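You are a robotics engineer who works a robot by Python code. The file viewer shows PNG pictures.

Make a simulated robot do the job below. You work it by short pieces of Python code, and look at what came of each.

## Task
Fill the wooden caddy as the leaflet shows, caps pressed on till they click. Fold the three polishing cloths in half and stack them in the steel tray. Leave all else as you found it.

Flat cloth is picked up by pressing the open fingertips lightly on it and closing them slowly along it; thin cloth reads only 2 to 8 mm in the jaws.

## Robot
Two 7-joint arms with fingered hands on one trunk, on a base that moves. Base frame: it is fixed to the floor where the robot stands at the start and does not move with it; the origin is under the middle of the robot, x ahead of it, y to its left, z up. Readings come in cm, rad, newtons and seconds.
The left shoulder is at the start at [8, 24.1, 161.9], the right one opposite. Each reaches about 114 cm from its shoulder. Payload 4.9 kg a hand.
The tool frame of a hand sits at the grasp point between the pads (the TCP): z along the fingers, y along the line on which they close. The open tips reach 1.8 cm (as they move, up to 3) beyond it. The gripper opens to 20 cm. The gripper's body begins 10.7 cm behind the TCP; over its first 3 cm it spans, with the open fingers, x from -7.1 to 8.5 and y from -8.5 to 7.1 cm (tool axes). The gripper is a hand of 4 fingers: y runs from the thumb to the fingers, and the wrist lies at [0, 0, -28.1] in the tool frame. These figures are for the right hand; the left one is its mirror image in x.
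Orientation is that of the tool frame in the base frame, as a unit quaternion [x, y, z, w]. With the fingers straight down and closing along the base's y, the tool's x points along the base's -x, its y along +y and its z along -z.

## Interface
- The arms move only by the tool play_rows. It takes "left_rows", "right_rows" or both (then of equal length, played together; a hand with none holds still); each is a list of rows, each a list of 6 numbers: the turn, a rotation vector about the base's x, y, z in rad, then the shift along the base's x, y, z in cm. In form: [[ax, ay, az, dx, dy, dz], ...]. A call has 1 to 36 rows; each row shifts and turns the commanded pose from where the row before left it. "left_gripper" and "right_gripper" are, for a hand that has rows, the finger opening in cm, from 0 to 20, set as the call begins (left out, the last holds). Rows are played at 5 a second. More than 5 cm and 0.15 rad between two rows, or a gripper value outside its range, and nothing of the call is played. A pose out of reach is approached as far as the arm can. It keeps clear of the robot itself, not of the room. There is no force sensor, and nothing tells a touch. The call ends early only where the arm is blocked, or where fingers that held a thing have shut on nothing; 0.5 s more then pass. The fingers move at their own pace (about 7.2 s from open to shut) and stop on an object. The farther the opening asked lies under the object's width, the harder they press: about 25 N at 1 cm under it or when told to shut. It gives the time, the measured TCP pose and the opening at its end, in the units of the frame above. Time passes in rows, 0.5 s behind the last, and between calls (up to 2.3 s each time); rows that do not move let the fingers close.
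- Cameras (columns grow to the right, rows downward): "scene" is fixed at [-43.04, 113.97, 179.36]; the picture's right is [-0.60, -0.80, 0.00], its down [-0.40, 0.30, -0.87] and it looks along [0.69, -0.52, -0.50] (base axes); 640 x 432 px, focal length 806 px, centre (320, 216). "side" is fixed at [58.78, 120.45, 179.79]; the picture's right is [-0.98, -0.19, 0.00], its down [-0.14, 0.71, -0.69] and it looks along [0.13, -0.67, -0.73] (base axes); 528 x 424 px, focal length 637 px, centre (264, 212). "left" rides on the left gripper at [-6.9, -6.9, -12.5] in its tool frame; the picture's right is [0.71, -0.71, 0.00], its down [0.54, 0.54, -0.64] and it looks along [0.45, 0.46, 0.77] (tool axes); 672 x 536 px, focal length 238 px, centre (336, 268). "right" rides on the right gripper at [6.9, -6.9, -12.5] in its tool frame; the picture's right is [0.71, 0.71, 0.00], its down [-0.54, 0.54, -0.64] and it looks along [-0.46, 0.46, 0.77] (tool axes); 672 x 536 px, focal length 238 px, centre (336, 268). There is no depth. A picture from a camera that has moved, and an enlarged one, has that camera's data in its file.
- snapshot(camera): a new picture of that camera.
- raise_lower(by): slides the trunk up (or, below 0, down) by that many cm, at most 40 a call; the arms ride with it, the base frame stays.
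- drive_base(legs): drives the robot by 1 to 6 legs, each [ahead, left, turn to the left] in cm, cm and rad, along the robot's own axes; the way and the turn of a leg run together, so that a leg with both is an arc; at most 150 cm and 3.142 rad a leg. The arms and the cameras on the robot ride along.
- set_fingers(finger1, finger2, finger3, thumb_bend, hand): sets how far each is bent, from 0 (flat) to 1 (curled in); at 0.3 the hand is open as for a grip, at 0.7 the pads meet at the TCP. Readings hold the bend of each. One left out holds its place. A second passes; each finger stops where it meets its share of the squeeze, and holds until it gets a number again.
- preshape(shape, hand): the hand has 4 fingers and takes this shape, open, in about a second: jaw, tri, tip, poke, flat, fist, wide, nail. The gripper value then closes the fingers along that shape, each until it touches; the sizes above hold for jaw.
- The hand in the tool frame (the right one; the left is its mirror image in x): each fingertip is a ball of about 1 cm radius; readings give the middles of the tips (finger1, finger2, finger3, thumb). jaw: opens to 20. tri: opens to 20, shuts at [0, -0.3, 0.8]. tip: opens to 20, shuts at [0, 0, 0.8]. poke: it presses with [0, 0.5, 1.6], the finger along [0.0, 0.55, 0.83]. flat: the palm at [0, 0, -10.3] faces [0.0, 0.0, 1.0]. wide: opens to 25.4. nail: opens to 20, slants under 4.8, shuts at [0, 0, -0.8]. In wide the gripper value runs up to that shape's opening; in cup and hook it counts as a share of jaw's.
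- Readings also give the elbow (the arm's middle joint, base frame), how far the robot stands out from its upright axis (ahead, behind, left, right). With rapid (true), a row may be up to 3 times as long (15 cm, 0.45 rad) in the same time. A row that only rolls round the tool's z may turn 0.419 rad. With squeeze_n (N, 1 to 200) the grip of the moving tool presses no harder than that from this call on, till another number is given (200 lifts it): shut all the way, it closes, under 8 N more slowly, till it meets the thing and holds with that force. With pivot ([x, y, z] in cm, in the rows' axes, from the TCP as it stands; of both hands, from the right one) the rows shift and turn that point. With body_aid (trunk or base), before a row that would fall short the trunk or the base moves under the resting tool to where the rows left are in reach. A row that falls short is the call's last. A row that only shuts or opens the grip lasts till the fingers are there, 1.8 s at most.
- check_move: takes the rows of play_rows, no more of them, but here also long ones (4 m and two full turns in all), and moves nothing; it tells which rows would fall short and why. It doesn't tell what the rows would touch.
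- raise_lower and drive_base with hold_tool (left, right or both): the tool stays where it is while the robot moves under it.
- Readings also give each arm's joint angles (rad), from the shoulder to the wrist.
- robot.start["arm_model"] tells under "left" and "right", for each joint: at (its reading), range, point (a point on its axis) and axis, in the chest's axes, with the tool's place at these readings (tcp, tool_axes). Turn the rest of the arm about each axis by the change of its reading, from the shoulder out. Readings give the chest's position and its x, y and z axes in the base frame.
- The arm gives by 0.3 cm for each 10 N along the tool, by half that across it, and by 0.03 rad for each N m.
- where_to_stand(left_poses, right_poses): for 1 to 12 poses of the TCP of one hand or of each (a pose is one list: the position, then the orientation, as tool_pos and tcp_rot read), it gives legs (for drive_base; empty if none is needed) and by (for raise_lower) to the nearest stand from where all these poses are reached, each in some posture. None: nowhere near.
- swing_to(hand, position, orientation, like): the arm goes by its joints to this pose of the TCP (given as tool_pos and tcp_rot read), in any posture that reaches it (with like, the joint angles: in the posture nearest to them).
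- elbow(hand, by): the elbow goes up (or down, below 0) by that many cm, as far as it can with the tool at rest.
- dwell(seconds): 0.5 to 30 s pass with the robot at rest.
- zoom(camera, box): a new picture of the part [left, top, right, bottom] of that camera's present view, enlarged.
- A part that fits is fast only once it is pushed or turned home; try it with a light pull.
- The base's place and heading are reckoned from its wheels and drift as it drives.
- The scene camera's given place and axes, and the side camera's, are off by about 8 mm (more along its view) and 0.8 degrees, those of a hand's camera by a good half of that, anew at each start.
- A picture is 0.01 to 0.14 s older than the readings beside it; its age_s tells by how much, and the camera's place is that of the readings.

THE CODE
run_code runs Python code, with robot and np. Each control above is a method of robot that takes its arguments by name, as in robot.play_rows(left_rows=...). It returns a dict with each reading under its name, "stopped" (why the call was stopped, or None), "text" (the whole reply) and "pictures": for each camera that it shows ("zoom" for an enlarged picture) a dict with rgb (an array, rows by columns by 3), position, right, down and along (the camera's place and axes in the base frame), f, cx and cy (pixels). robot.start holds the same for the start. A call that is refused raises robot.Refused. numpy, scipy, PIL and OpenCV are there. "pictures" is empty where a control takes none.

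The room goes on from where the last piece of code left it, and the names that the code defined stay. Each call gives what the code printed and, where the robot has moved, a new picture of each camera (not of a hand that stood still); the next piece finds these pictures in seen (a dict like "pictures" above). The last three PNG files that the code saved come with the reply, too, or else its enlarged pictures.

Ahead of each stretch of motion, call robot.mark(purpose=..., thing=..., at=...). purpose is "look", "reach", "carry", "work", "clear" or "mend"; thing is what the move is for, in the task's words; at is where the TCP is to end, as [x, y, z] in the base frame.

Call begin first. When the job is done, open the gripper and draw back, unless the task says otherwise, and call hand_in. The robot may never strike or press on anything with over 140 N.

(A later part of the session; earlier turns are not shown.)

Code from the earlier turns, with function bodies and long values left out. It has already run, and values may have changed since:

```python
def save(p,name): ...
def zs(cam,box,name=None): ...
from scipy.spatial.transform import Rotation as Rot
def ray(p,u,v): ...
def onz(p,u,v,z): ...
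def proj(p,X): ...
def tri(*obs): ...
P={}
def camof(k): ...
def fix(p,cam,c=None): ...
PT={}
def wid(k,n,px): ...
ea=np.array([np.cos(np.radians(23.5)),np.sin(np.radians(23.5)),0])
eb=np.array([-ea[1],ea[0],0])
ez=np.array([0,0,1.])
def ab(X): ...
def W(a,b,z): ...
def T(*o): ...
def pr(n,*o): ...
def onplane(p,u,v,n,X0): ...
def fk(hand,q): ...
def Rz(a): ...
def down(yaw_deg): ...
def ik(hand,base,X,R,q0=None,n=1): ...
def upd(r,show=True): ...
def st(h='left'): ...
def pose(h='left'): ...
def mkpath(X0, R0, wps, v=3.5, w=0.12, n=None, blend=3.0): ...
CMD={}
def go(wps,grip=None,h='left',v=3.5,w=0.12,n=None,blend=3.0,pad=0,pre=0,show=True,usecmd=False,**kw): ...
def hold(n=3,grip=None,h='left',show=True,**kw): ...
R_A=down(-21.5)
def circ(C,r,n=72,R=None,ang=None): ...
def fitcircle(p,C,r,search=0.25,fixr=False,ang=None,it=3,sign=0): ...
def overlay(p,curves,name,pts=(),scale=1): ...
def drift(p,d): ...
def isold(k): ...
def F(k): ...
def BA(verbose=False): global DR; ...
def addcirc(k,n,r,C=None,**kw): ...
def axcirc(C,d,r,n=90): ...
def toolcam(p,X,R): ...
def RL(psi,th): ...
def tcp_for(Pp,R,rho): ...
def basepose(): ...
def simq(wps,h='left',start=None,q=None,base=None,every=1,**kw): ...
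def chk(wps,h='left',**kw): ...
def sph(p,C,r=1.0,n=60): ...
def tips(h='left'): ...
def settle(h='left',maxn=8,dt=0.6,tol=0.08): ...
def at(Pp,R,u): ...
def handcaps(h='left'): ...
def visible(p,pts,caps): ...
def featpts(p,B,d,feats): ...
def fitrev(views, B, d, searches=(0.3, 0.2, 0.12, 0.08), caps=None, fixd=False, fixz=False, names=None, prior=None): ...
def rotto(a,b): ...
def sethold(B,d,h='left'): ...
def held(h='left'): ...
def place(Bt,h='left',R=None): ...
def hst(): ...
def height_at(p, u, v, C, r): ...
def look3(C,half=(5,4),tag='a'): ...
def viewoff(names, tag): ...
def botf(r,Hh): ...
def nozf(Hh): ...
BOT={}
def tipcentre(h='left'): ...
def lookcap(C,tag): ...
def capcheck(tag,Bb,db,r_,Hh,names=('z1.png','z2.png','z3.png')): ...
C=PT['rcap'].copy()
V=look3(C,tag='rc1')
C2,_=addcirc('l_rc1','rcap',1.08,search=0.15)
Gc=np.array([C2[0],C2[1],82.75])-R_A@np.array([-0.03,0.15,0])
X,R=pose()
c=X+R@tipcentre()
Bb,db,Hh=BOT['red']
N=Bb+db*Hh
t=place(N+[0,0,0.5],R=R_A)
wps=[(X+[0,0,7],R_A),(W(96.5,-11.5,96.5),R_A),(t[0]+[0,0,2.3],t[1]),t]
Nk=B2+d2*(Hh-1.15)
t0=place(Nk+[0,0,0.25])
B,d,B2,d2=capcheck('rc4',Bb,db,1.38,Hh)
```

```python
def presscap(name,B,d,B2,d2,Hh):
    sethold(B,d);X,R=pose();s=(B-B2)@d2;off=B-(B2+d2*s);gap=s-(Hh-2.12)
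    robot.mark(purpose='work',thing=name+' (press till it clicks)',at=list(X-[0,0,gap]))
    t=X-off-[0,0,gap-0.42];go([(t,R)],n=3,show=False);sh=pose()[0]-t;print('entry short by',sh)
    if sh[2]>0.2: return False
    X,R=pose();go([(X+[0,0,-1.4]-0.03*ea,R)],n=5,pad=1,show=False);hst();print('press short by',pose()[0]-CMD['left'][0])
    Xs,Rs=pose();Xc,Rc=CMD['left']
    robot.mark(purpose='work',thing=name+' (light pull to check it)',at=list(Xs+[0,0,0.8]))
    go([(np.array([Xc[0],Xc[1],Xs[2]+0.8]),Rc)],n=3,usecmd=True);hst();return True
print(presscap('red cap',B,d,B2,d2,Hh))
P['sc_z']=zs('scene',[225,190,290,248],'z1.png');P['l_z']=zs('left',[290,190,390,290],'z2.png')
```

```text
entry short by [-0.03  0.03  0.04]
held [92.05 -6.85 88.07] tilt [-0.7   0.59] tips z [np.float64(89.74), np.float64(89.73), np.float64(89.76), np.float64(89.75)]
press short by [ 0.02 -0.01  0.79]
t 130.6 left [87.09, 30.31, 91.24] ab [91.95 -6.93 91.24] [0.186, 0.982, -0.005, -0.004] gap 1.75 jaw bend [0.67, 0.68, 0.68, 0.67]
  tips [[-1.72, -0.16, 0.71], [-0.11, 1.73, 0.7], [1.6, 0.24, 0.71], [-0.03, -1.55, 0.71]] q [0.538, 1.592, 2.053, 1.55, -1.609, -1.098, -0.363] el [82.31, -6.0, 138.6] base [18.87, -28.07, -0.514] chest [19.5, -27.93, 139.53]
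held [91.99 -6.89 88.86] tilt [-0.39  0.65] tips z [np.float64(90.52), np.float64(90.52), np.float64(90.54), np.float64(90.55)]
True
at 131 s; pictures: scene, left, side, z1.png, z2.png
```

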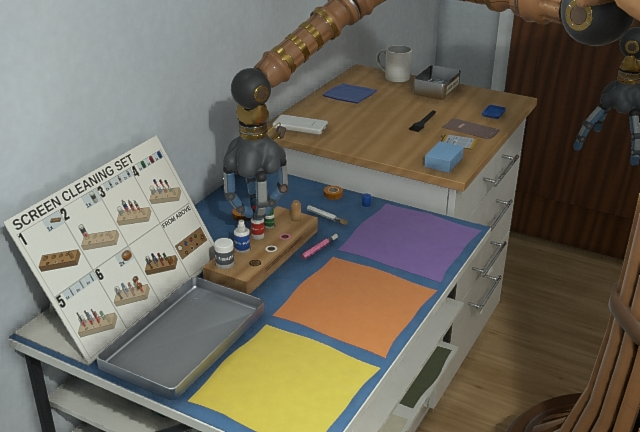

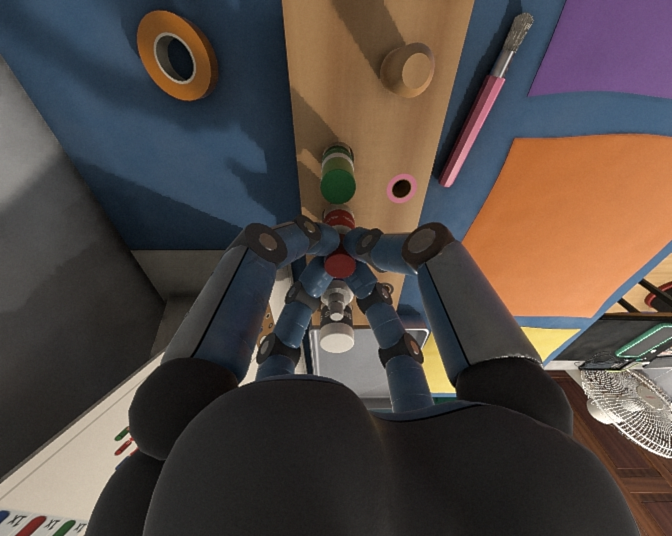

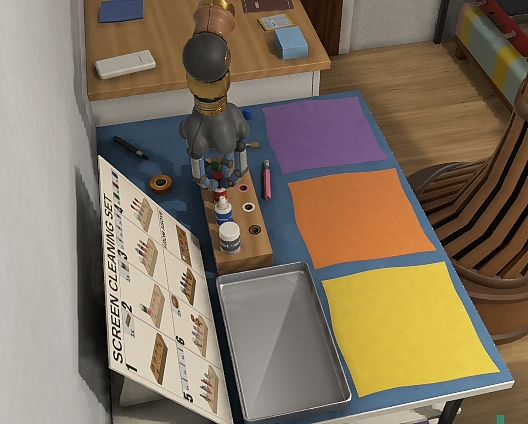

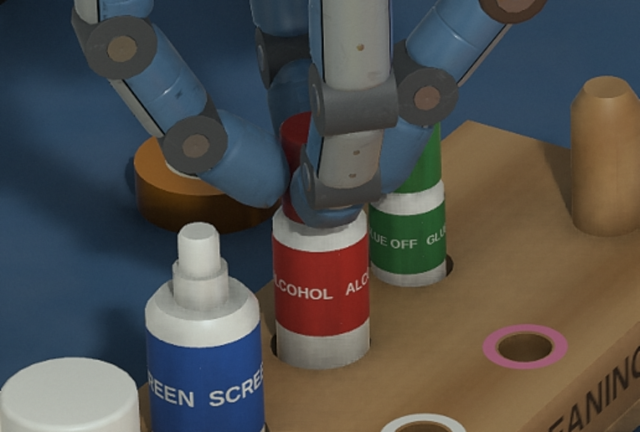

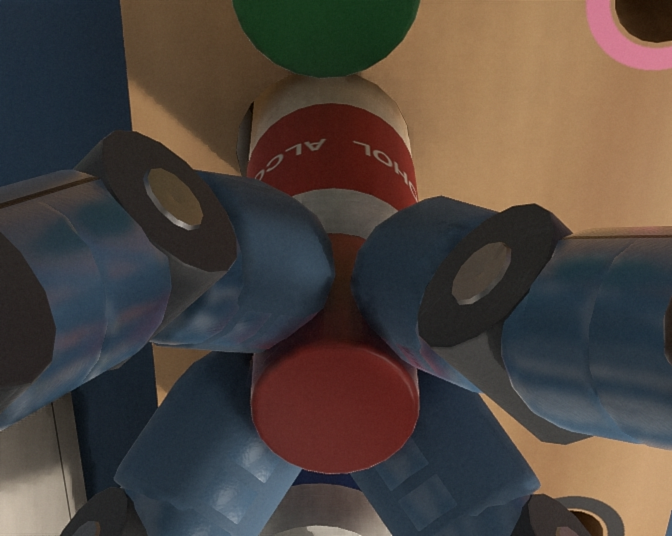

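```python
save(P['l_r1b'],'z1.png')
P['sc_ch']=zs('scene',[320,130,480,240],'z2.png');P['si_ch']=zs('side',[180,30,340,140],'z3.png')
```

```text
at 131 s; pictures: z1.png, z2.png, z3.png
```

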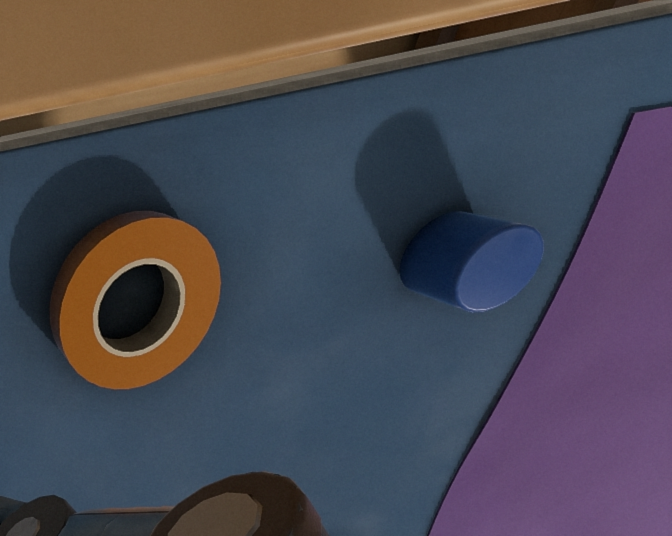

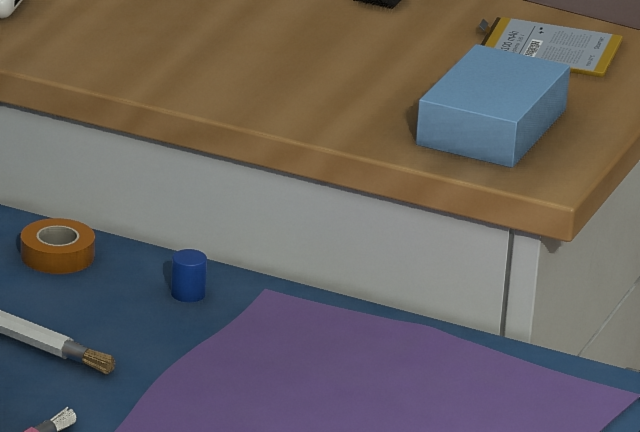

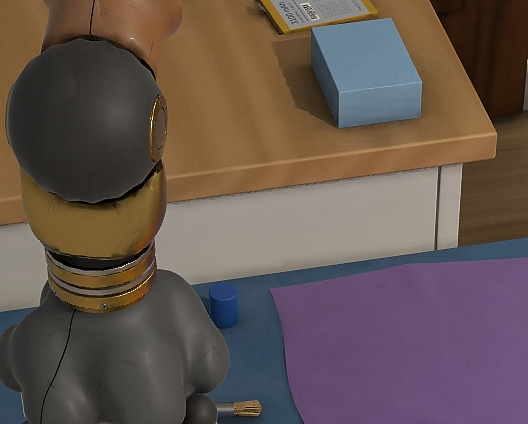

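```python
pr('slab top corner',('sc_ch',573,209),('si_ch',496,133));pr('slab low corner',('sc_ch',571,241),('si_ch',495,158))
pr('box',('sc_ch',419,100),('si_ch',339,92));pr('box2',('sc_ch',517,122),('si_ch',421,84));pr('box3',('sc_ch',475,44),('si_ch',311,29))
for z in (86.5,89): print(z,[ab(onz(F('l_r1b'),u,v,z)) for u,v in [(0,121),(340,50),(560,2)]])
print('table edge',[ab(onz(F('l_r1b'),u,v,80.15)) for u,v in [(0,140),(672,3)]])
```

```text
slab top corner [ 69.85 -17.52  89.31] ab [ 57.07 -43.92  89.31] [0.02, 0.02]
slab low corner [ 69.79 -17.56  87.08] ab [ 57.   -43.93  87.08] [0.05, 0.05]
box [ 81.73 -15.89  92.61] ab [ 68.61 -47.16  92.61] [0.03, 0.03]
box2 [ 75.85 -18.46  92.47] ab [ 62.2  -47.18  92.47] [0.11, 0.11]
box3 [ 85.39 -24.54  92.57] ab [ 68.52 -56.55  92.57] [0.05, 0.05]
86.5 [array([ 94.07, -44.06,  86.5 ]), array([ 87.23, -43.96,  86.5 ]), array([ 83.17, -43.93,  86.5 ])]
89 [array([ 94.44, -44.2 ,  89.  ]), array([ 88.51, -44.11,  89.  ]), array([ 84.99, -44.09,  89.  ])]
table edge [array([ 93.14, -43.27,  80.15]), array([ 75.68, -42.98,  80.15])]
at 131 s; pictures: none, as the robot has not moved
```

```python
X,R=pose()
r=go([(X+[0,0,-0.8],R)],n=2,show=False)
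X,R=pose()
robot.mark(purpose='clear',thing='red cap',at=list(X+[0,0,4]))
r=hold(1,grip=3.5,show=False)
R_b=Rot.from_rotvec(-ea*np.radians(11)).as_matrix()@R_A;zb=R_b[:,2]
C=PT['bcap'].copy();Gc=np.array([C[0],C[1],81.98])-R_b@np.array([-0.03,0.12,0.78])
wps=[(X+[0,0,4.5],R),(Gc-11*zb+1.5*eb,R_b),(Gc-3.4*zb,R_b)];simq(wps)
robot.mark(purpose='reach',thing='blue cap',at=list(Gc))
r=go(wps,v=3.3,blend=3)
V=look3(C,tag='bc1');C2,_=addcirc('l_bc1','bcap',1.08,search=0.2)
overlay(V[0],[circ(C2,1.08),circ([C2[0],C2[1],80.2],1.1)],'z1.png');P['sc_z']=zs('scene',[310,120,430,220],'z2.png')
```

```text
15 rows; min [ 0.08  1.58  2.02  1.54 -1.64 -1.13 -0.41] max [ 0.54  1.78  2.32  2.01 -1.3  -1.   -0.35] end [ 0.08  1.68  2.32  1.93 -1.3  -1.   -0.38] err 0.00 elbow z 138 [ 79.84 -27.13 142.03]
t 136.1 left [87.78, -2.38, 86.12] ab [ 79.55 -37.18  86.12] [0.184, 0.978, -0.081, 0.055] gap 3.5 jaw bend [0.63, 0.63, 0.63, 0.63]
  tips [[-2.64, 0.0, 0.84], [0.0, 2.7, 0.75], [2.71, 0.03, 0.79], [0.0, -2.67, 0.73]] q [0.04, 1.646, 2.276, 1.932, -1.258, -1.066, -0.368] el [79.0, -28.3, 140.6] base [18.87, -28.07, -0.514] chest [19.5, -28.07, 139.91]
l_bc1 bcap [88.33 -3.02 82.83] d [ 0.11 -0.05  0.  ] r 1.090 e 0.004 frac 0.72
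at 136 s; pictures: scene, left, side, z1.png, z2.png
```

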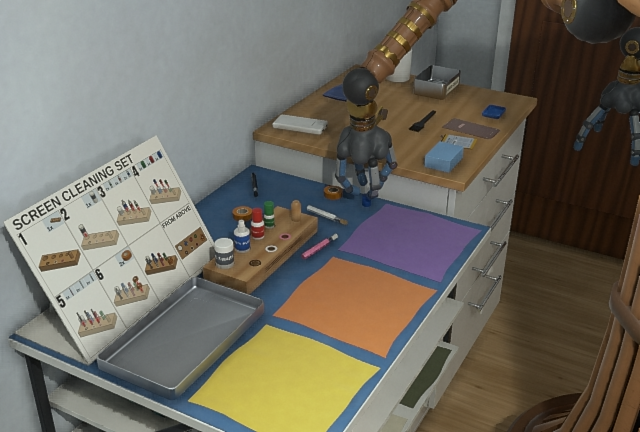

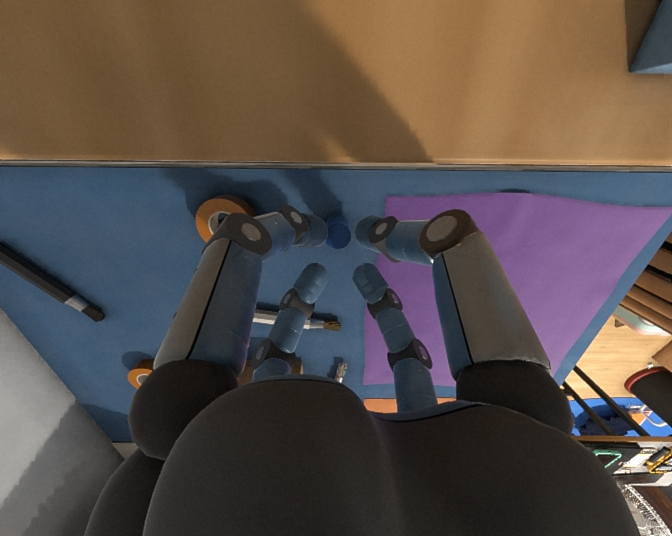

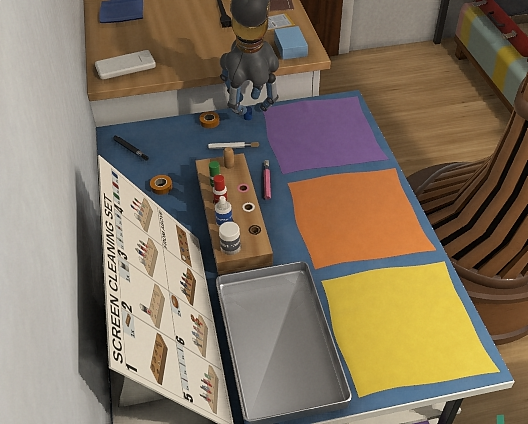

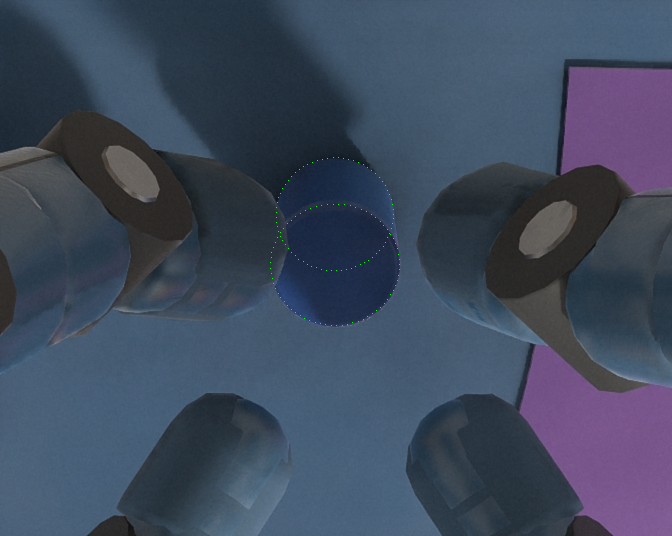

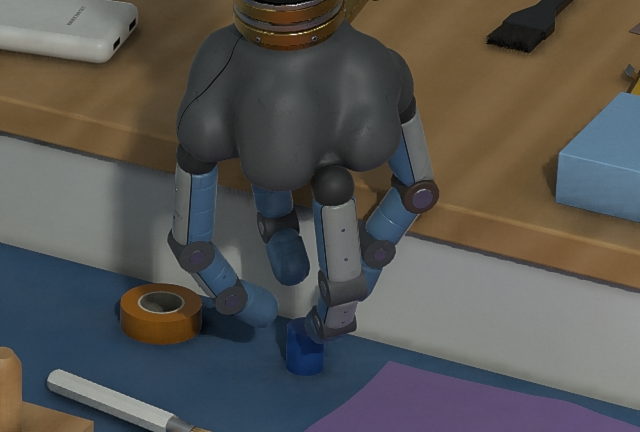

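```python
Gc=np.array([C2[0],C2[1],81.98])-R_b@np.array([-0.03,0.12,0.78])
r=go([(Gc+[0,0,1.9]+0.2*eb,R_b),(Gc,R_b)],v=1.4,grip=3.2,blend=0.6)
r=hold(1,grip=0,squeeze_n=25)
X,R=pose();c=X+R@tipcentre();sethold(np.array([c[0],c[1],80.25]),ez)
Bb,db,Hh=BOT['blue'];N=Bb+db*Hh
t=place(N+[0,0,0.5],R=R_b)
robot.mark(purpose='carry',thing='blue cap',at=list(t[0]))
wps=[(X-8*zb,R_b),(W(86,-14,97.5),R_b),(t[0]+[0,0,2.5],t[1]),t];simq(wps)
r=go(wps,v=3.3,blend=3);hst()
B,d,B2,d2=capcheck('bc3',Bb,db,1.62,Hh)
```

```text
t 137.5 left [88.21, -3.03, 82.74] ab [ 79.69 -37.95  82.74] [0.189, 0.977, -0.081, 0.053] gap 3.12 jaw bend [0.64, 0.64, 0.64, 0.64]
  tips [[-2.58, 0.02, 0.83], [0.01, 2.55, 0.77], [2.49, -0.05, 0.76], [0.06, -2.55, 0.77]] q [0.01, 1.55, 2.265, 1.871, -1.197, -1.096, -0.335] el [78.4, -29.4, 136.4] base [18.87, -28.08, -0.514] chest [19.51, -28.1, 139.93]
t 138.8 left [88.22, -3.02, 82.75] ab [ 79.7  -37.95  82.75] [0.188, 0.977, -0.08, 0.053] gap 1.6 jaw bend [0.68, 0.67, 0.67, 0.67]
  tips [[-1.62, -0.01, 0.82], [0.02, 1.78, 0.79], [1.72, 0.02, 0.83], [-0.05, -1.63, 0.72]] q [0.01, 1.55, 2.265, 1.873, -1.196, -1.096, -0.337] el [78.4, -29.4, 136.4] base [18.87, -28.08, -0.514] chest [19.51, -28.09, 139.93]
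17 rows; min [ 0.    1.54  1.94  1.4  -1.56 -1.38 -0.51] max [ 0.73  1.65  2.25  1.98 -1.21 -1.1  -0.33] end [ 0.73  1.54  1.96  1.4  -1.54 -1.36 -0.45] err 0.00 elbow z 137 [ 80.73   2.45 137.13]
t 142.6 left [85.01, 35.97, 94.01] ab [92.3  -0.91 94.01] [0.185, 0.978, -0.078, 0.055] gap 1.6 jaw bend [0.68, 0.67, 0.67, 0.67]
  tips [[-1.62, -0.01, 0.82], [0.02, 1.78, 0.79], [1.72, 0.09, 0.76], [-0.05, -1.63, 0.72]] q [0.724, 1.548, 1.958, 1.424, -1.534, -1.365, -0.457] el [80.6, 2.4, 137.3] base [18.87, -28.08, -0.514] chest [19.52, -27.85, 139.86]
held [92.33 -0.97 91.51] tilt [-0.28 -0.07] tips z [np.float64(93.43), np.float64(93.0), np.float64(93.02), np.float64(93.53)]
B [85.21 35.71 81.3 ] ab [92.38 -1.23 81.3 ] axis(ab) deg [-0.46  1.67] [(41, 0.035), (53, 0.014), (51, 0.014)]
B [85.13 35.78 91.59] ab [92.34 -1.13 91.59] axis(ab) deg [0.93 5.98] [(28, 0.013), (15, 0.019), (37, 0.012)]
cap bottom is 2.66 above neck base; offset [ 0.04 -0.2 ] rel tilt [1.39 4.32]
at 143 s; pictures: scene, left, side, z1.png, z2.png, z3.png
```

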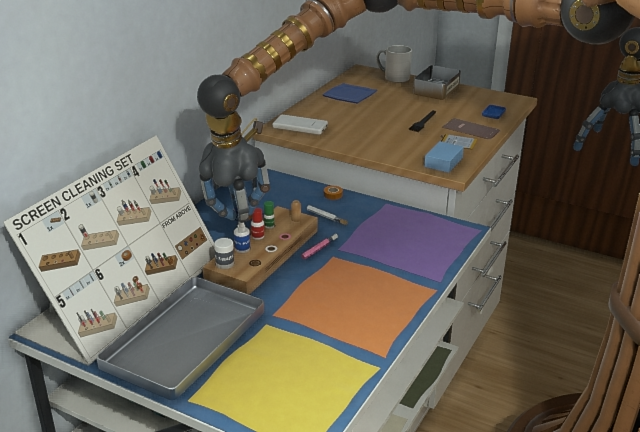

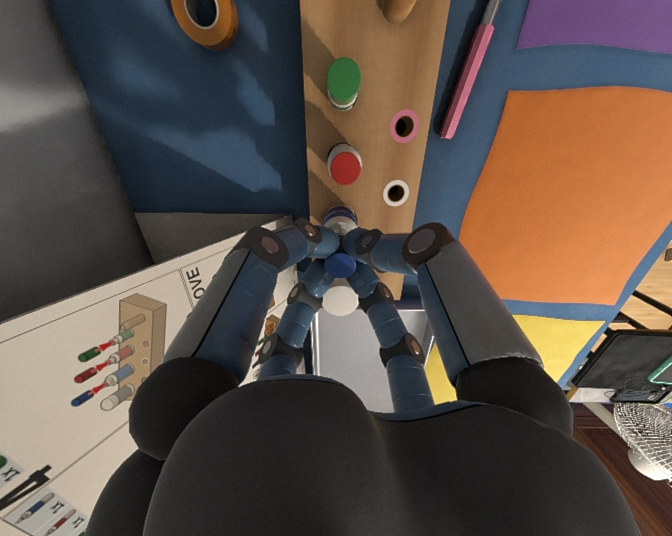

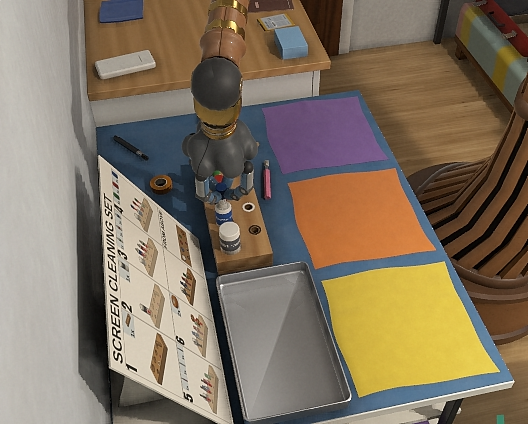

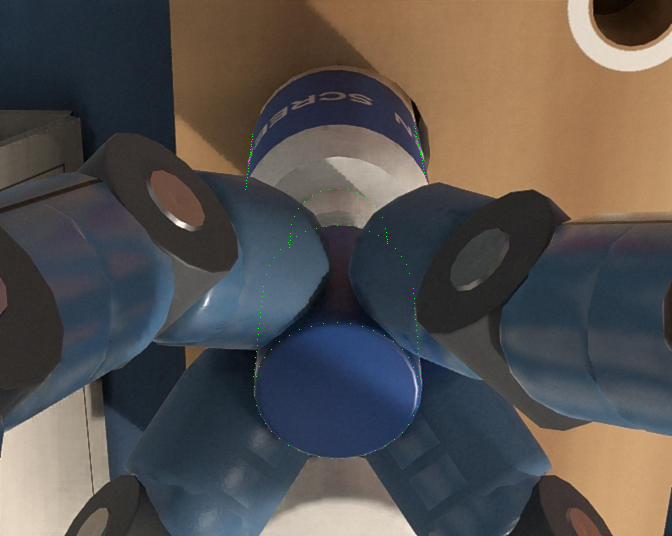

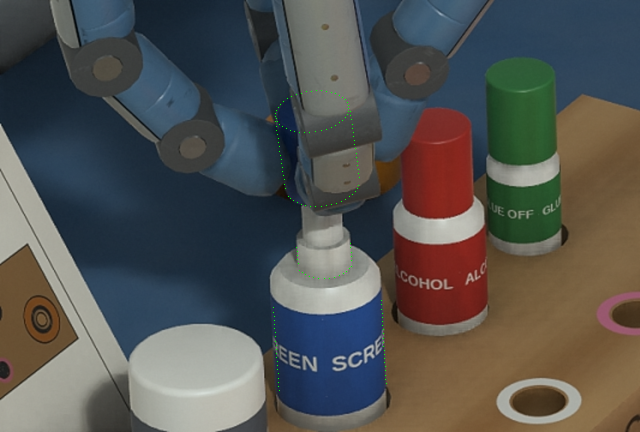

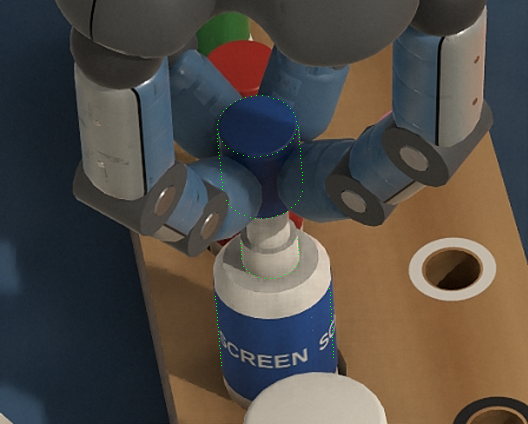

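```python
sethold(B,d);Nk=(B2+d2*(Hh-1.15)+Bb+db*(Hh-1.15))/2;print(ab(Nk))
t0=place(N+[0,0,0.2]);t1=place(Nk+[0,0,0.25]);r=go([t0,t1],n=5,show=False,blend=0.2);hst()
B,d,B2,d2=capcheck('bc4',Bb,db,1.62,Hh)
```

```text
[92.32 -0.98 89.93]
held [92.35 -0.94 90.16] tilt [ 0.18 -0.02] tips z [np.float64(91.89), np.float64(91.71), np.float64(91.7), np.float64(91.96)]
B [85.14 35.96 81.29] ab [92.41 -0.97 81.29] axis(ab) deg [-0.7  -0.09] [(32, 0.034), (53, 0.021), (46, 0.013)]
B [85.07 35.95 90.16] ab [92.35 -0.95 90.16] axis(ab) deg [0.02 0.14] [(28, 0.01), (20, 0.013), (36, 0.01)]
cap bottom is 1.24 above neck base; offset [0.04 0.03] rel tilt [0.72 0.23]
at 144 s; pictures: scene, left, side, z1.png, z2.png, z3.png
```

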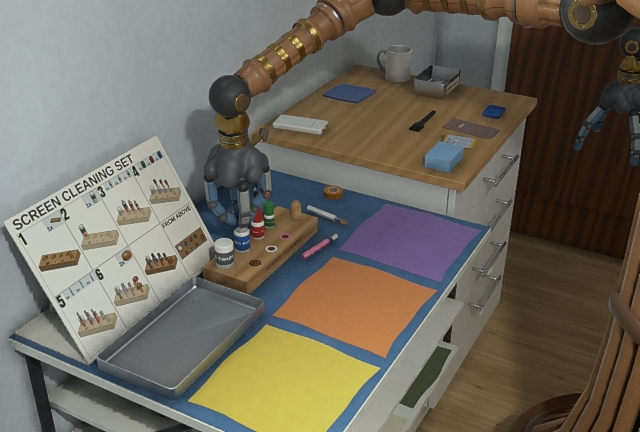

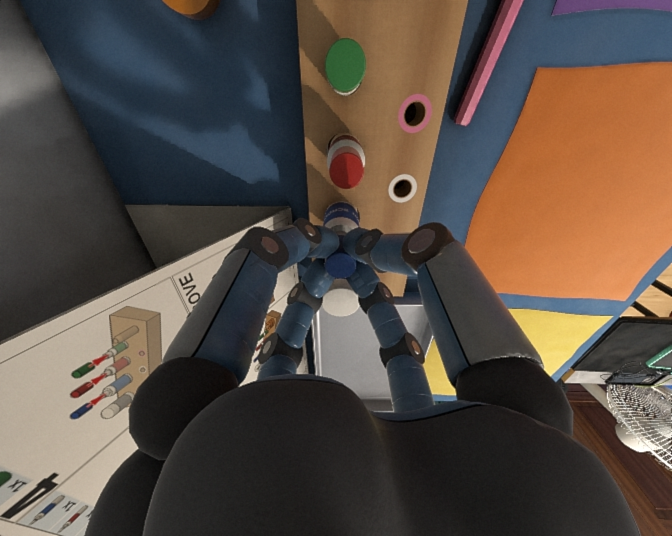

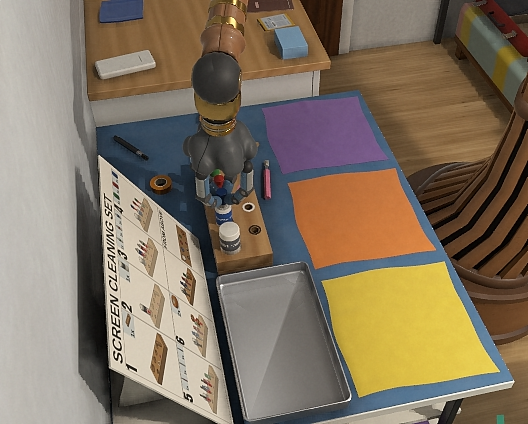

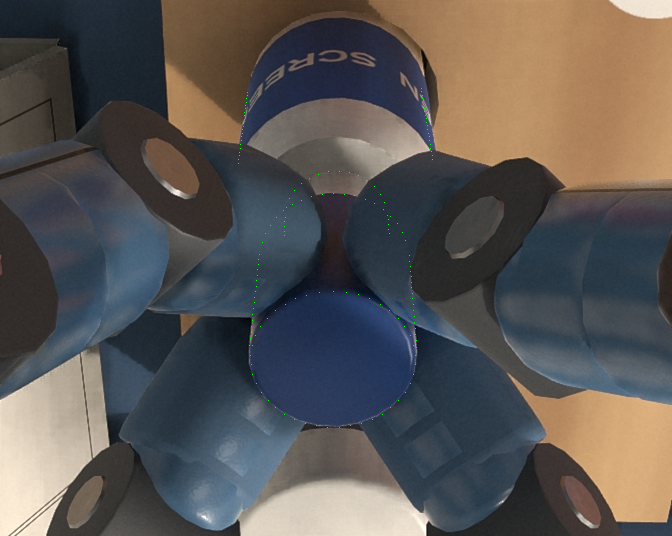

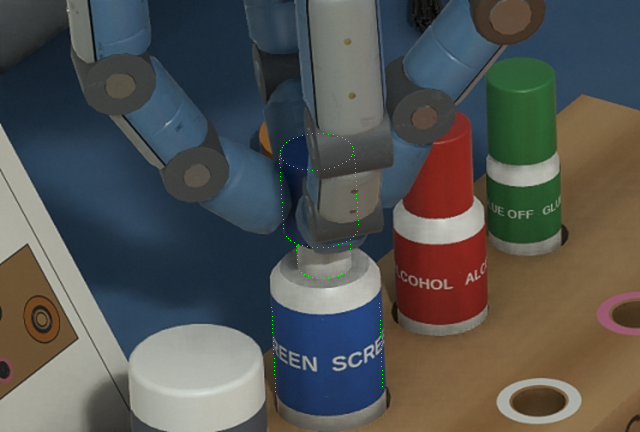

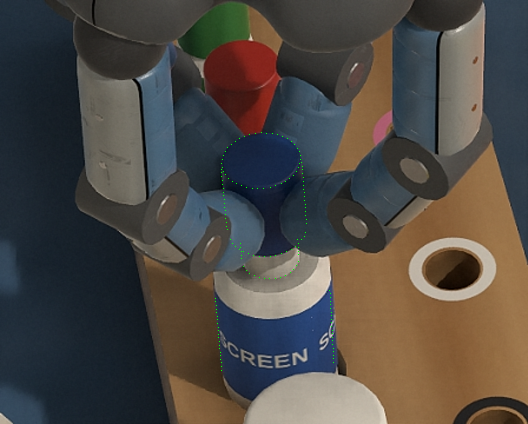

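```python
print(presscap('blue cap',B,d,B2,d2,Hh))
P['sc_z']=zs('scene',[210,200,280,262],'z1.png');P['l_z']=zs('left',[290,190,390,290],'z2.png')
```

```text
entry short by [-0.02  0.01  0.11]
held [92.32 -0.95 88.81] tilt [-0.29  0.08] tips z [np.float64(90.55), np.float64(90.44), np.float64(90.24), np.float64(90.6)]
press short by [0.03 0.03 0.76]
t 147.4 left [84.9, 35.88, 91.97] ab [92.17 -0.95 91.97] [0.186, 0.982, -0.03, 0.032] gap 1.67 jaw bend [0.68, 0.67, 0.67, 0.66]
  tips [[-1.62, -0.01, 0.82], [0.01, 1.75, 0.81], [1.71, 0.01, 0.87], [-0.05, -1.63, 0.72]] q [0.654, 1.504, 1.943, 1.471, -1.487, -1.271, -0.454] el [81.2, -0.6, 135.5] base [18.87, -28.07, -0.514] chest [19.49, -27.88, 139.92]
held [92.23 -0.93 89.54] tilt [-0.14  0.11] tips z [np.float64(91.27), np.float64(91.08), np.float64(90.98), np.float64(91.33)]
True
at 147 s; pictures: scene, left, side, z1.png, z2.png
```

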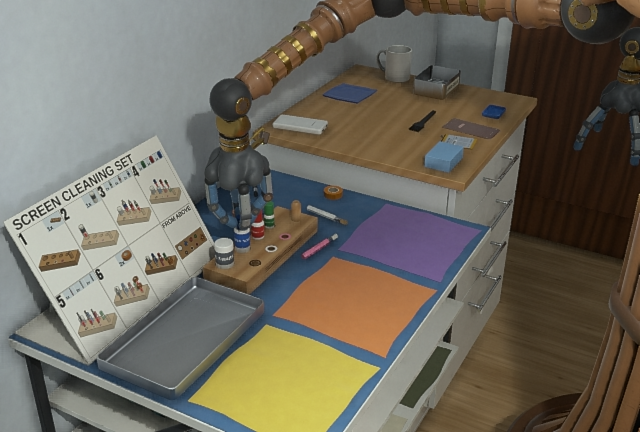

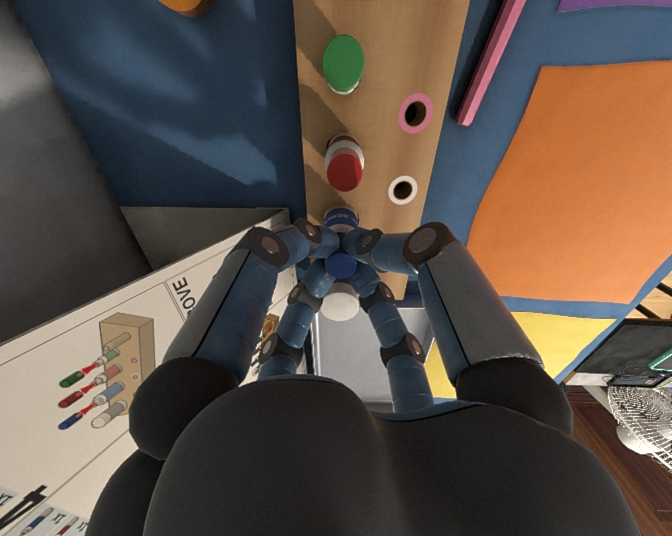

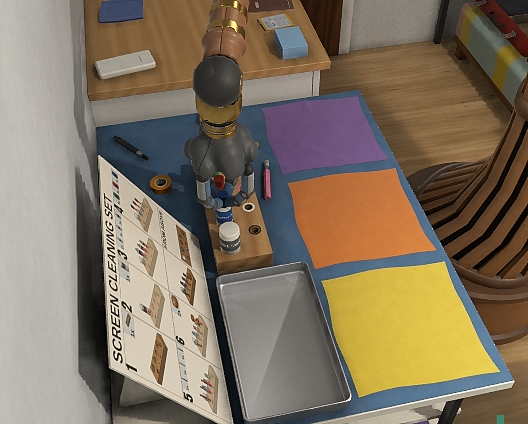

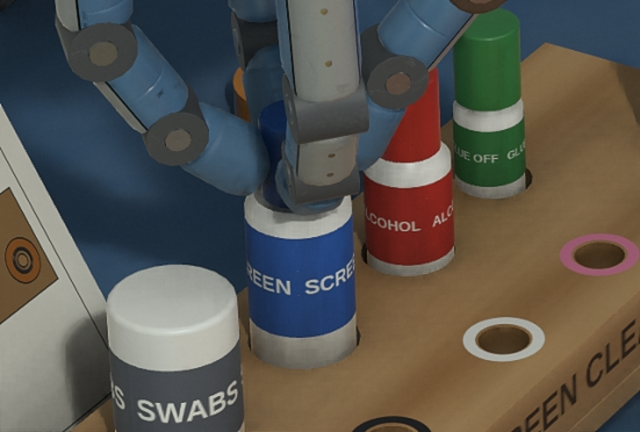

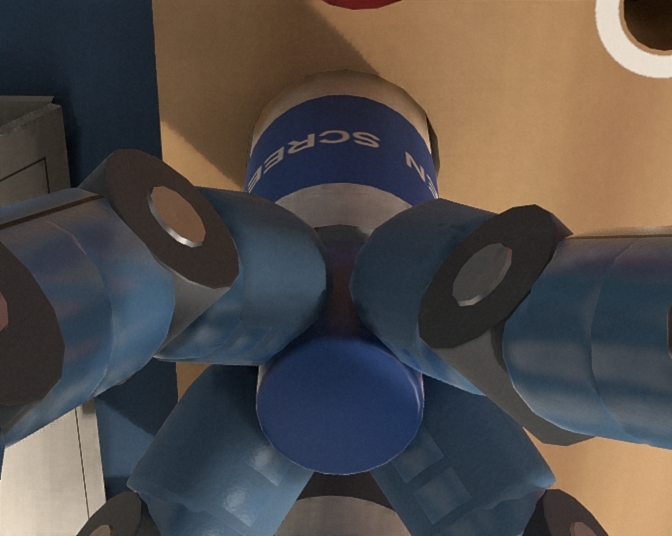

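```python
P['sc_br']=zs('scene',[295,190,365,270]);P['si_br']=zs('side',[200,125,300,205]);P['si_kb']=zs('side',[100,120,165,172])
save(P['l_kb'],'z1.png');save(P['l_g2c'],'z2.png');save(P['si_br'],'z3.png')
```

```text
at 147 s; pictures: z1.png, z2.png, z3.png
```

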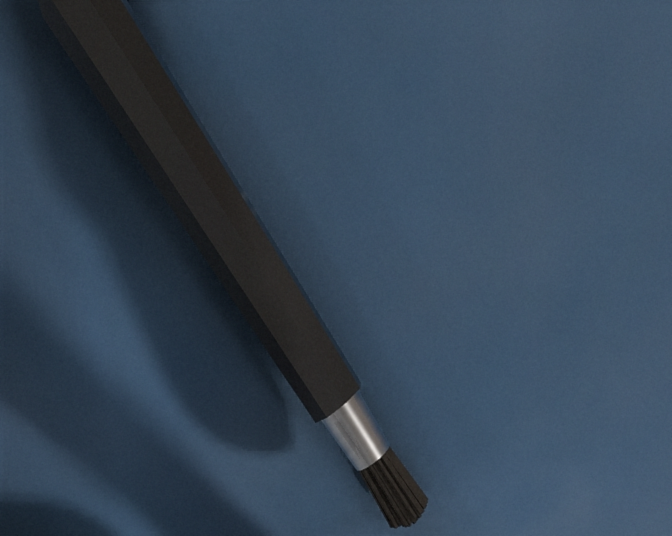

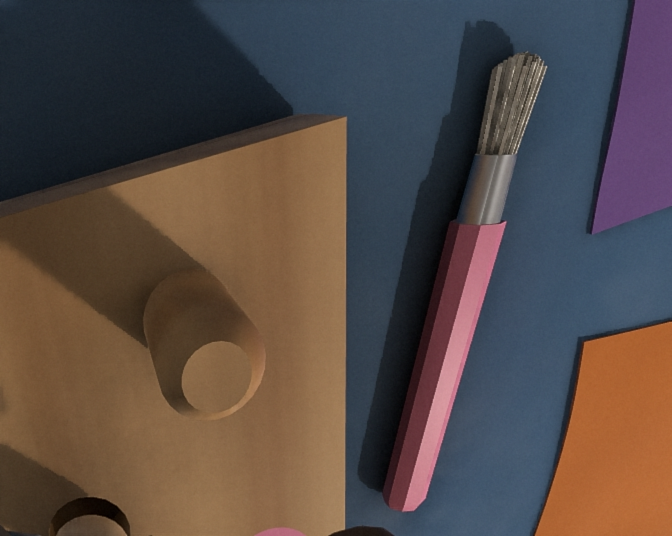

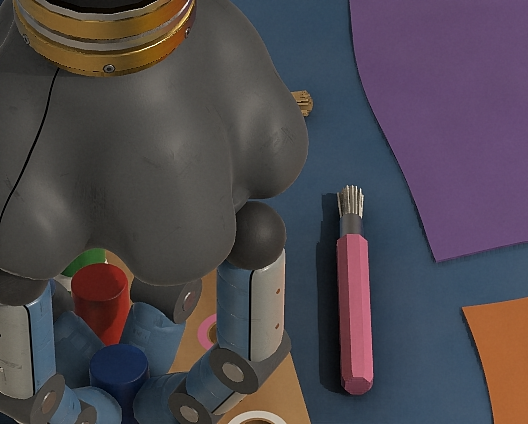

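```python
brf=[('sil',0.4,8.3,0.66),('sil',8.7,9.8,0.48),('circ',8.5,0.64,'front')]
BR={}
def guess(k,e,n,z=80.85):
    E=onz(F(k),*e,z);N_=onz(F(k),*n,z);d=(N_-E)/np.linalg.norm(N_-E);print('len',np.linalg.norm(N_-E));return N_-8.5*d,d
E,d=guess('l_g2c',(404,505),(478,222))
BR['pink']=fitrev([(F(k),brf) for k in('l_g2c','si_br','sc_br')],E,d,searches=(0.25,0.15,0.1),names=['z1.png',None,None])
E,d=guess('l_kb',(85,5),(338,404))
BR['black']=fitrev([(F(k),brf) for k in('l_kb','si_kb','l_g1b')],E,d,searches=(0.25,0.15,0.1),names=['z2.png',None,None])
E=PT['w_end'];d=PT['w_neck']-E;d[2]=0
BR['white']=fitrev([(F(k),brf) for k in('si_c','r_cad','l_g1c')],E,d,searches=(0.25,0.15,0.1),names=[None,None,'z3.png'])
for n,(B,d) in BR.items(): print(n,ab(B),ab(B+8.5*d),np.degrees(np.arctan2(d@eb,d@ea)))
```

```text
len 8.560256632279899
B [78.17 24.5  80.87] ab [81.45 -8.71 80.87] axis(ab) deg [-11.37 -56.16] [(133, 0.055), (129, 0.011), (129, 0.008)]
len 7.957488513638874
B [118.23  10.76  80.94] ab [112.71 -37.28  80.94] axis(ab) deg [-33.53  46.46] [(126, 0.015), (114, 0.042), (98, 0.012)]
B [95.02 10.15 80.9 ] ab [ 91.19 -28.58  80.9 ] axis(ab) deg [-56.43   9.91] [(117, 0.01), (132, 0.025), (82, 0.066)]
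pink [81.45 -8.71 80.87] [ 79.77 -17.04  80.87] -101.44103020004569
black [112.71 -37.28  80.94] [107.74 -30.38  80.95] 125.81805576926094
white [ 91.19 -28.58  80.9 ] [ 82.82 -27.11  80.9 ] 170.0398643483619
at 147 s; pictures: z1.png, z2.png, z3.png
```

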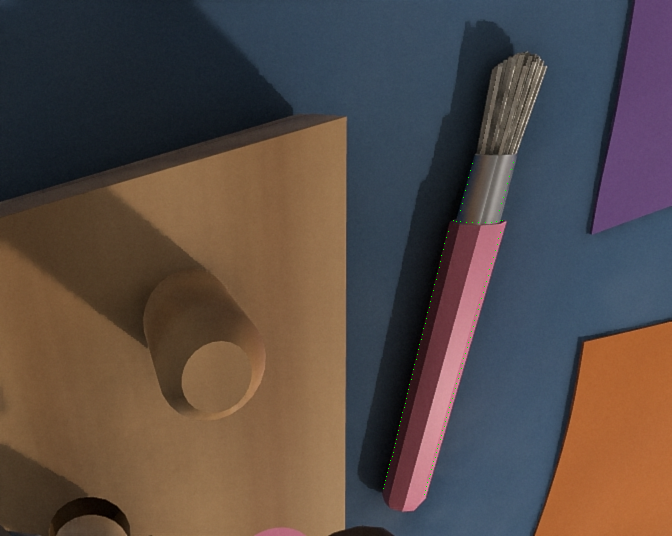

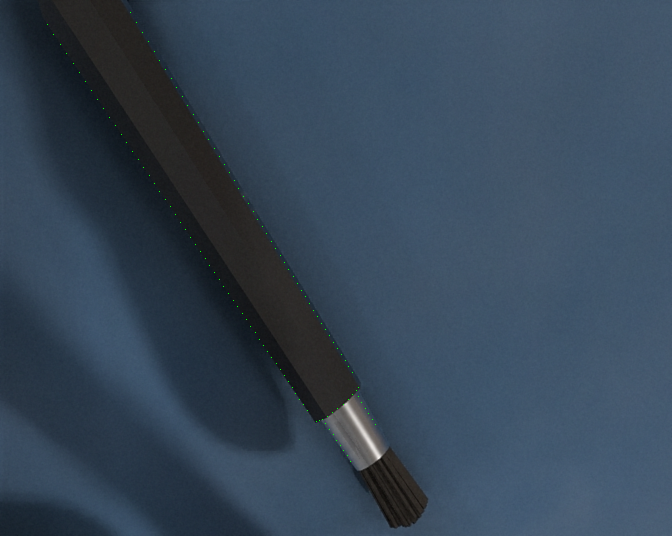

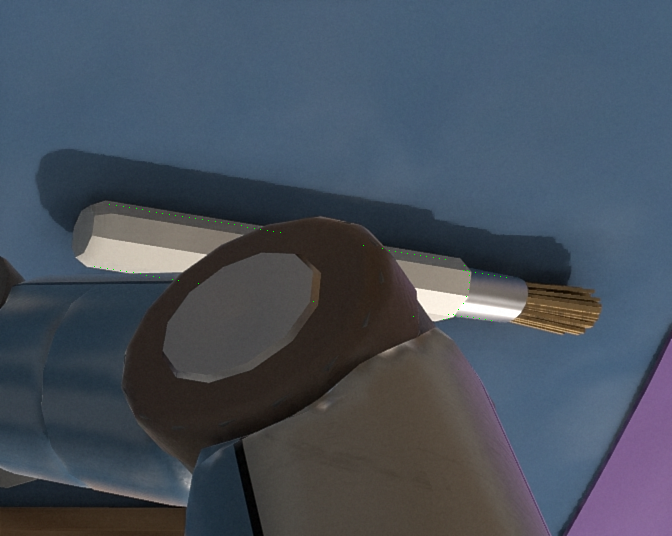

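```python
def handpts(rs,h='left'):
    sg=1 if h=='left' else -1;S=[];xs=[1,2.7,4.2,7,11,15]
    for r,dv in zip(rs,[(-sg,0),(0,1),(sg,0),(0,-1)]):
        dv=np.array([dv[0],dv[1],0.]);lat=np.cross(dv,ez)
        Tt=dv*r+[0,0,0.8 if r<=11 else 0.8-(r-11)*0.6]
        D=dv*np.interp(r,xs,[3.2,4.7,5.9,8.05,10.55,13])+[0,0,np.interp(r,xs,[-1.2,-1.4,-1.75,-2.1,-2.2,-3.5])]
        Pp=dv*np.interp(r,xs,[6,6.9,7.7,9,9.25,10.5])+[0,0,np.interp(r,xs,[-4.8,-4.9,-5.1,-5.7,-5.8,-6.8])]
        Bq=dv*5.6+[0,0,-11.7];ch=[Tt,D,Pp,Bq]
        for i,(a,b) in enumerate(zip(ch[:-1],ch[1:])):
            for f in np.linspace(0,1,7): S.append((*(a+(b-a)*f),[1.0+0.1*f,1.2,1.3][i],i))
        for Hh_,rr in((D,1.05),(Pp,1.2)):
            for a in np.radians(np.arange(0,360,30)):
                for s in(-1.1,1.1): S.append((*(Hh_+rr*(dv*np.cos(a)+ez*np.sin(a))+lat*s),0.02,3))
        S.append((*(dv*4.3+[0,0,-13.7]),3.0,4))
    S.append((0,0,-15.5,5.3,4))
    for z in(-20,-24):S.append((0,0,z,4.0,5))
    S.append((0,0,-28.1,5.3,5))
    for f,rr in((1,2.2),(0.7,1.2)):S.append((-sg*7.6*f,-7.3*f,-13.8,rr,6))
    return np.array(S)
AB=np.stack([ea,eb,ez])
def sd_box(p,lo,hi):
    q=np.maximum(np.array(lo)-p,p-np.array(hi));return np.linalg.norm(np.maximum(q,0),axis=1)+np.minimum(q.max(1),0)
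def sd_cyl(p,c,r,z0,z1):
    q=np.stack([np.linalg.norm(p[:,:2]-c[:2],axis=1)-r,np.maximum(z0-p[:,2],p[:,2]-z1)],1);return np.linalg.norm(np.maximum(q,0),axis=1)+np.minimum(q.max(1),0)
def sd_seg(p,a,b,r):
    t=np.clip((p-a)@(b-a)/((b-a)@(b-a)),0,1);return np.linalg.norm(p-a-t[:,None]*(b-a),axis=1)-r
def sd_leaf(p):
    a0=np.array([98.0,80.2]);a1=np.array([113.1,106.6]);q=p[:,[0,2]];t=np.clip((q-a0)@(a1-a0)/((a1-a0)@(a1-a0)),0,1)
    d2=np.linalg.norm(q-a0-t[:,None]*(a1-a0),axis=1);db=np.maximum(np.maximum(-0.8-p[:,1],p[:,1]-41.5),0);return np.hypot(d2,db)-0.2
OB={'table':lambda p:sd_box(p,[49.5,-43.2,76],[117.3,43,80.22]),'caddy':lambda p:sd_box(p,[84.3,-20.65,80],[95.5,9.35,84.22]),
'wall':lambda p:117.3-p[:,0],'chest':lambda p:sd_box(p,[57,-120,87],[118,-44,89.3]),'box':lambda p:sd_box(p,[62,-57,89],[68.7,-47,92.6]),
'remote':lambda p:sd_box(p,[97,-56,89],[113,-46,91.3]),'leaflet':sd_leaf,'peg':lambda p:sd_cyl(p,ab(PT['peg']),1.1,84,88.92),'jar':lambda p:sd_cyl(p,ab(PT['H1']),2.05,84,89.3)}
for n,h_,rr,Hh_ in [('blue','H2',1.72,9.75),('red','H3',1.48,9.02),('green','H4',1.25,8.25)]:
    OB[n]=(lambda c,rr,Hh_:lambda p:np.minimum(sd_cyl(p,c,rr,84,81.3+Hh_-2.2),sd_cyl(p,c,1.25,84,81.3+Hh_+0.55)))(ab(PT[h_]),rr,Hh_)
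for n in('tapeA','tapeB'): OB[n]=(lambda c:lambda p:sd_cyl(p,c,2.42,80,81.72))(ab(PT[n]))
for n,(B,d) in BR.items(): OB['b_'+n]=(lambda a,b:lambda p:sd_seg(p,a,b,0.66))(ab(B+0.5*d),ab(B+11.4*d))
def clear(X,R,rs,skip=(),h='left',thr=1.5,show=True):
    S=handpts(rs,h);p=(X+S[:,:3]@R.T)@AB.T;out={}
    for n,f in OB.items():
        if n in skip: continue
        dd=f(p)-S[:,3];j=dd.argmin()
        if dd[j]<thr: out[n]=(round(float(dd[j]),2),int(S[j,4]))
    if show: print(out)
    return out
def clearpath(wps,rs,skip=(),h='left',start=None,**kw):
    X,R=pose(h) if start is None else start;rows=mkpath(X,R,wps,**kw);best={}
    for i,row in enumerate(rows):
        for f in range(3):
            X=X+np.array(row[3:])/3;R=Rot.from_rotvec(np.array(row[:3])/3).as_matrix()@R
            for n,(v,k) in clear(X,R,rs,skip,h,2.0,False).items():
                if n not in best or v<best[n][0]: best[n]=(v,k,i)
    print('clearance',len(rows),'rows',best)
uB=np.array([-1.42,1.42,1.1])
def pickpose(n,th=40,s=7.5,dpsi=0,zt=0.03):
    B,d=BR[n];psi=np.degrees(np.arctan2(d@eb,d@ea))+dpsi;R=RL(psi,th)
    X=B+s*d-R@uB;zt0=(X+R@np.array([-2.75,0,0.8]))[2]
    X[2]+=80.22+1.0+zt-zt0;return X,R
for n,dp,s in[('pink',0,7.5),('pink',-6,7.7),('white',0,7.5),('black',0,7.5)]:
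    X,R=pickpose(n,dpsi=dp,s=s);print(n,dp,'pinch z',(X+R@uB)[2]);clear(X,R,[2.75]*4)
OB2={}
for n,h_ in[('pink','Rp'),('white','Rw'),('black','Rk')]:
    for psi in(0,-15,-30,20):
        R=RL(psi,-50);Pp=np.array([*PT[h_][:2],81.3+7.5]);print(n,psi,end=' ');clear(Pp-R@uB,R,[2.9]*4,skip=['b_pink'])
    OB['in_'+n]=(lambda c:lambda p:sd_cyl(p,c,0.7,84,93.3))(ab(PT[h_]))
for n in('pink','white','black'): OB2['in_'+n]=OB.pop('in_'+n)
```

```text
pink 0 pinch z 80.97927991407383
{'table': (0.03, 0), 'caddy': (0.06, 3), 'peg': (1.4, 3), 'b_pink': (0.32, 0)}
pink -6 pinch z 80.97927991407381
{'table': (0.03, 0), 'caddy': (0.28, 0), 'peg': (0.94, 3), 'b_pink': (0.3, 0)}
white 0 pinch z 80.97927991407381
{'table': (0.03, 0), 'b_pink': (1.32, 2), 'b_white': (0.32, 0)}
black 0 pinch z 80.97927991407383
{'table': (0.03, 0), 'b_black': (0.31, 0)}
pink 0 {'caddy': (0.75, 0)}
pink -15 {'caddy': (0.66, 0)}
pink -30 {'caddy': (0.66, 0)}
pink 20 {'caddy': (0.66, 0)}
white 0 {'caddy': (0.73, 0), 'in_pink': (0.43, 3)}
white -15 {'caddy': (0.66, 0), 'in_pink': (1.4, 1)}
white -30 {'caddy': (0.66, 0)}
white 20 {'caddy': (0.66, 0), 'in_pink': (-0.65, 1)}
black 0 {'caddy': (0.71, 0), 'in_white': (1.02, 1)}
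black -15 {'caddy': (0.66, 0)}
black -30 {'caddy': (0.66, 0)}
black 20 {'caddy': (0.66, 0), 'in_white': (-0.13, 1)}
at 147 s; pictures: none, as the robot has not moved
```

```python
X,R=pose()
r=go([(X+[0,0,-0.75],R)],n=2,show=False)
X,R=pose()
robot.mark(purpose='clear',thing='blue cap',at=list(X+[0,0,4]))
r=hold(1,grip=3.5,show=False)
Gp,Rp=pickpose('pink',dpsi=-5,s=7.6);clear(Gp,Rp,[2.75,2.75,2.0,2.0])
wps=[(X+[0,0,4.8],R),(Gp+[0,0,13]-1.0*ea,RL(-100,34)),(Gp+[0,0,2.4]-0.3*ea,Rp)]
simq(wps);clearpath(wps,[2.75]*4,blend=2.5)
```

```text
{'table': (0.03, 0), 'caddy': (0.38, 3), 'peg': (1.1, 3), 'b_pink': (0.3, 0)}
22 rows; min [-0.28  1.17  1.86  1.46 -1.64 -1.29 -1.84] max [ 0.66  1.55  2.08  2.07 -1.38 -0.66 -0.44] end [-0.28  1.17  2.08  1.93 -1.38 -0.66 -1.77] err 0.00 elbow z 121 [ 68.98 -37.23 120.68]
clearance 22 rows {'blue': (0.34, 0, 0), 'red': (1.98, 0, 0), 'caddy': (0.68, 3, 21), 'b_pink': (1.56, 0, 21)}
at 150 s; pictures: scene, left, side
```

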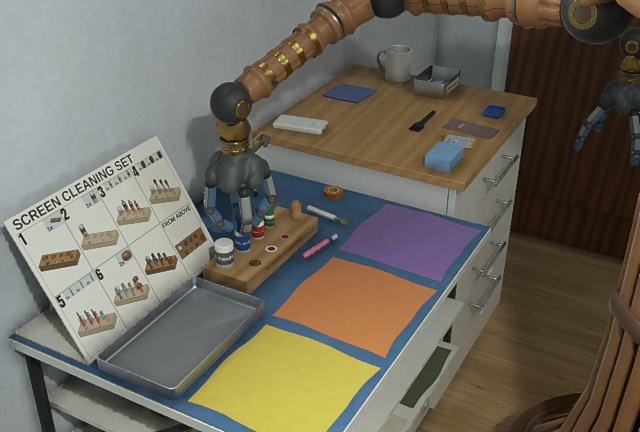

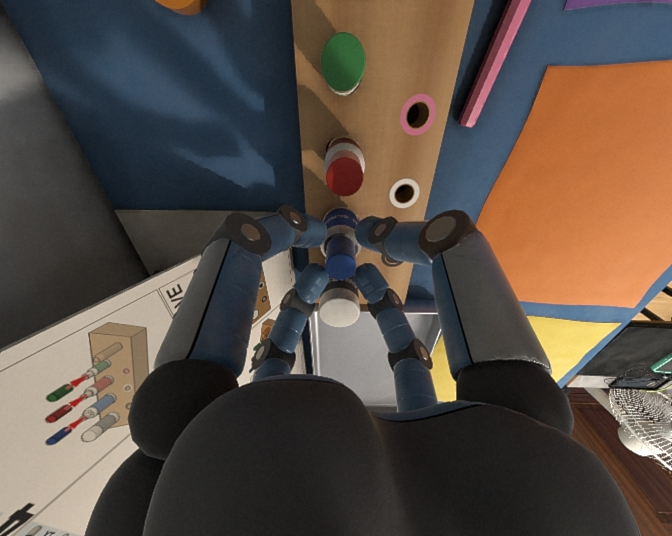

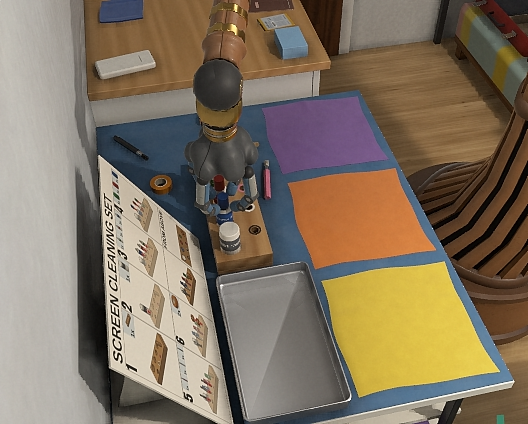

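```python
robot.mark(purpose='reach',thing='pink brush',at=list(Gp))
r=go(wps,blend=2.5,squeeze_n=12)
B,d=BR['pink']
V=look3(B+7*d,tag='pb1');P['l_pb1']=zs('left',[250,160,430,305]);V[0]=F('l_pb1')
B1,d1=fitrev([(p,brf) for p in V[:1]],B,d,caps=handcaps(),fixz=True,fixd=True,searches=(0.2,0.12),names=['z1.png'])
save(V[1],'z2.png');save(V[2],'z3.png');print(ab(B),[ab(t) for t in tips()])
```

```text
t 155.1 left [79.45, 17.82, 85.52] ab [ 79.97 -15.34  85.52] [0.844, 0.412, 0.108, -0.325] gap 3.38 jaw bend [0.63, 0.63, 0.63, 0.63]
  tips [[-2.84, -0.03, 0.81], [0.01, 2.71, 0.78], [2.76, 0.05, 0.89], [0.03, -2.66, 0.81]] q [-0.278, 1.173, 2.073, 1.934, -1.384, -0.663, -1.763] el [68.7, -37.0, 120.8] base [18.87, -28.08, -0.514] chest [19.45, -28.11, 139.94]
B [78.15 24.48 80.87] ab [81.43 -8.72 80.87] axis(ab) deg [-11.37 -56.16] [(57, 0.006)]
[81.45 -8.71 80.87] [array([ 77.73, -15.72,  83.63]), array([ 81.53, -16.8 ,  83.68]), array([ 82.45, -13.94,  86.06]), array([ 78.74, -12.92,  86.14])]
at 155 s; pictures: scene, left, side, z1.png, z2.png, z3.png
```

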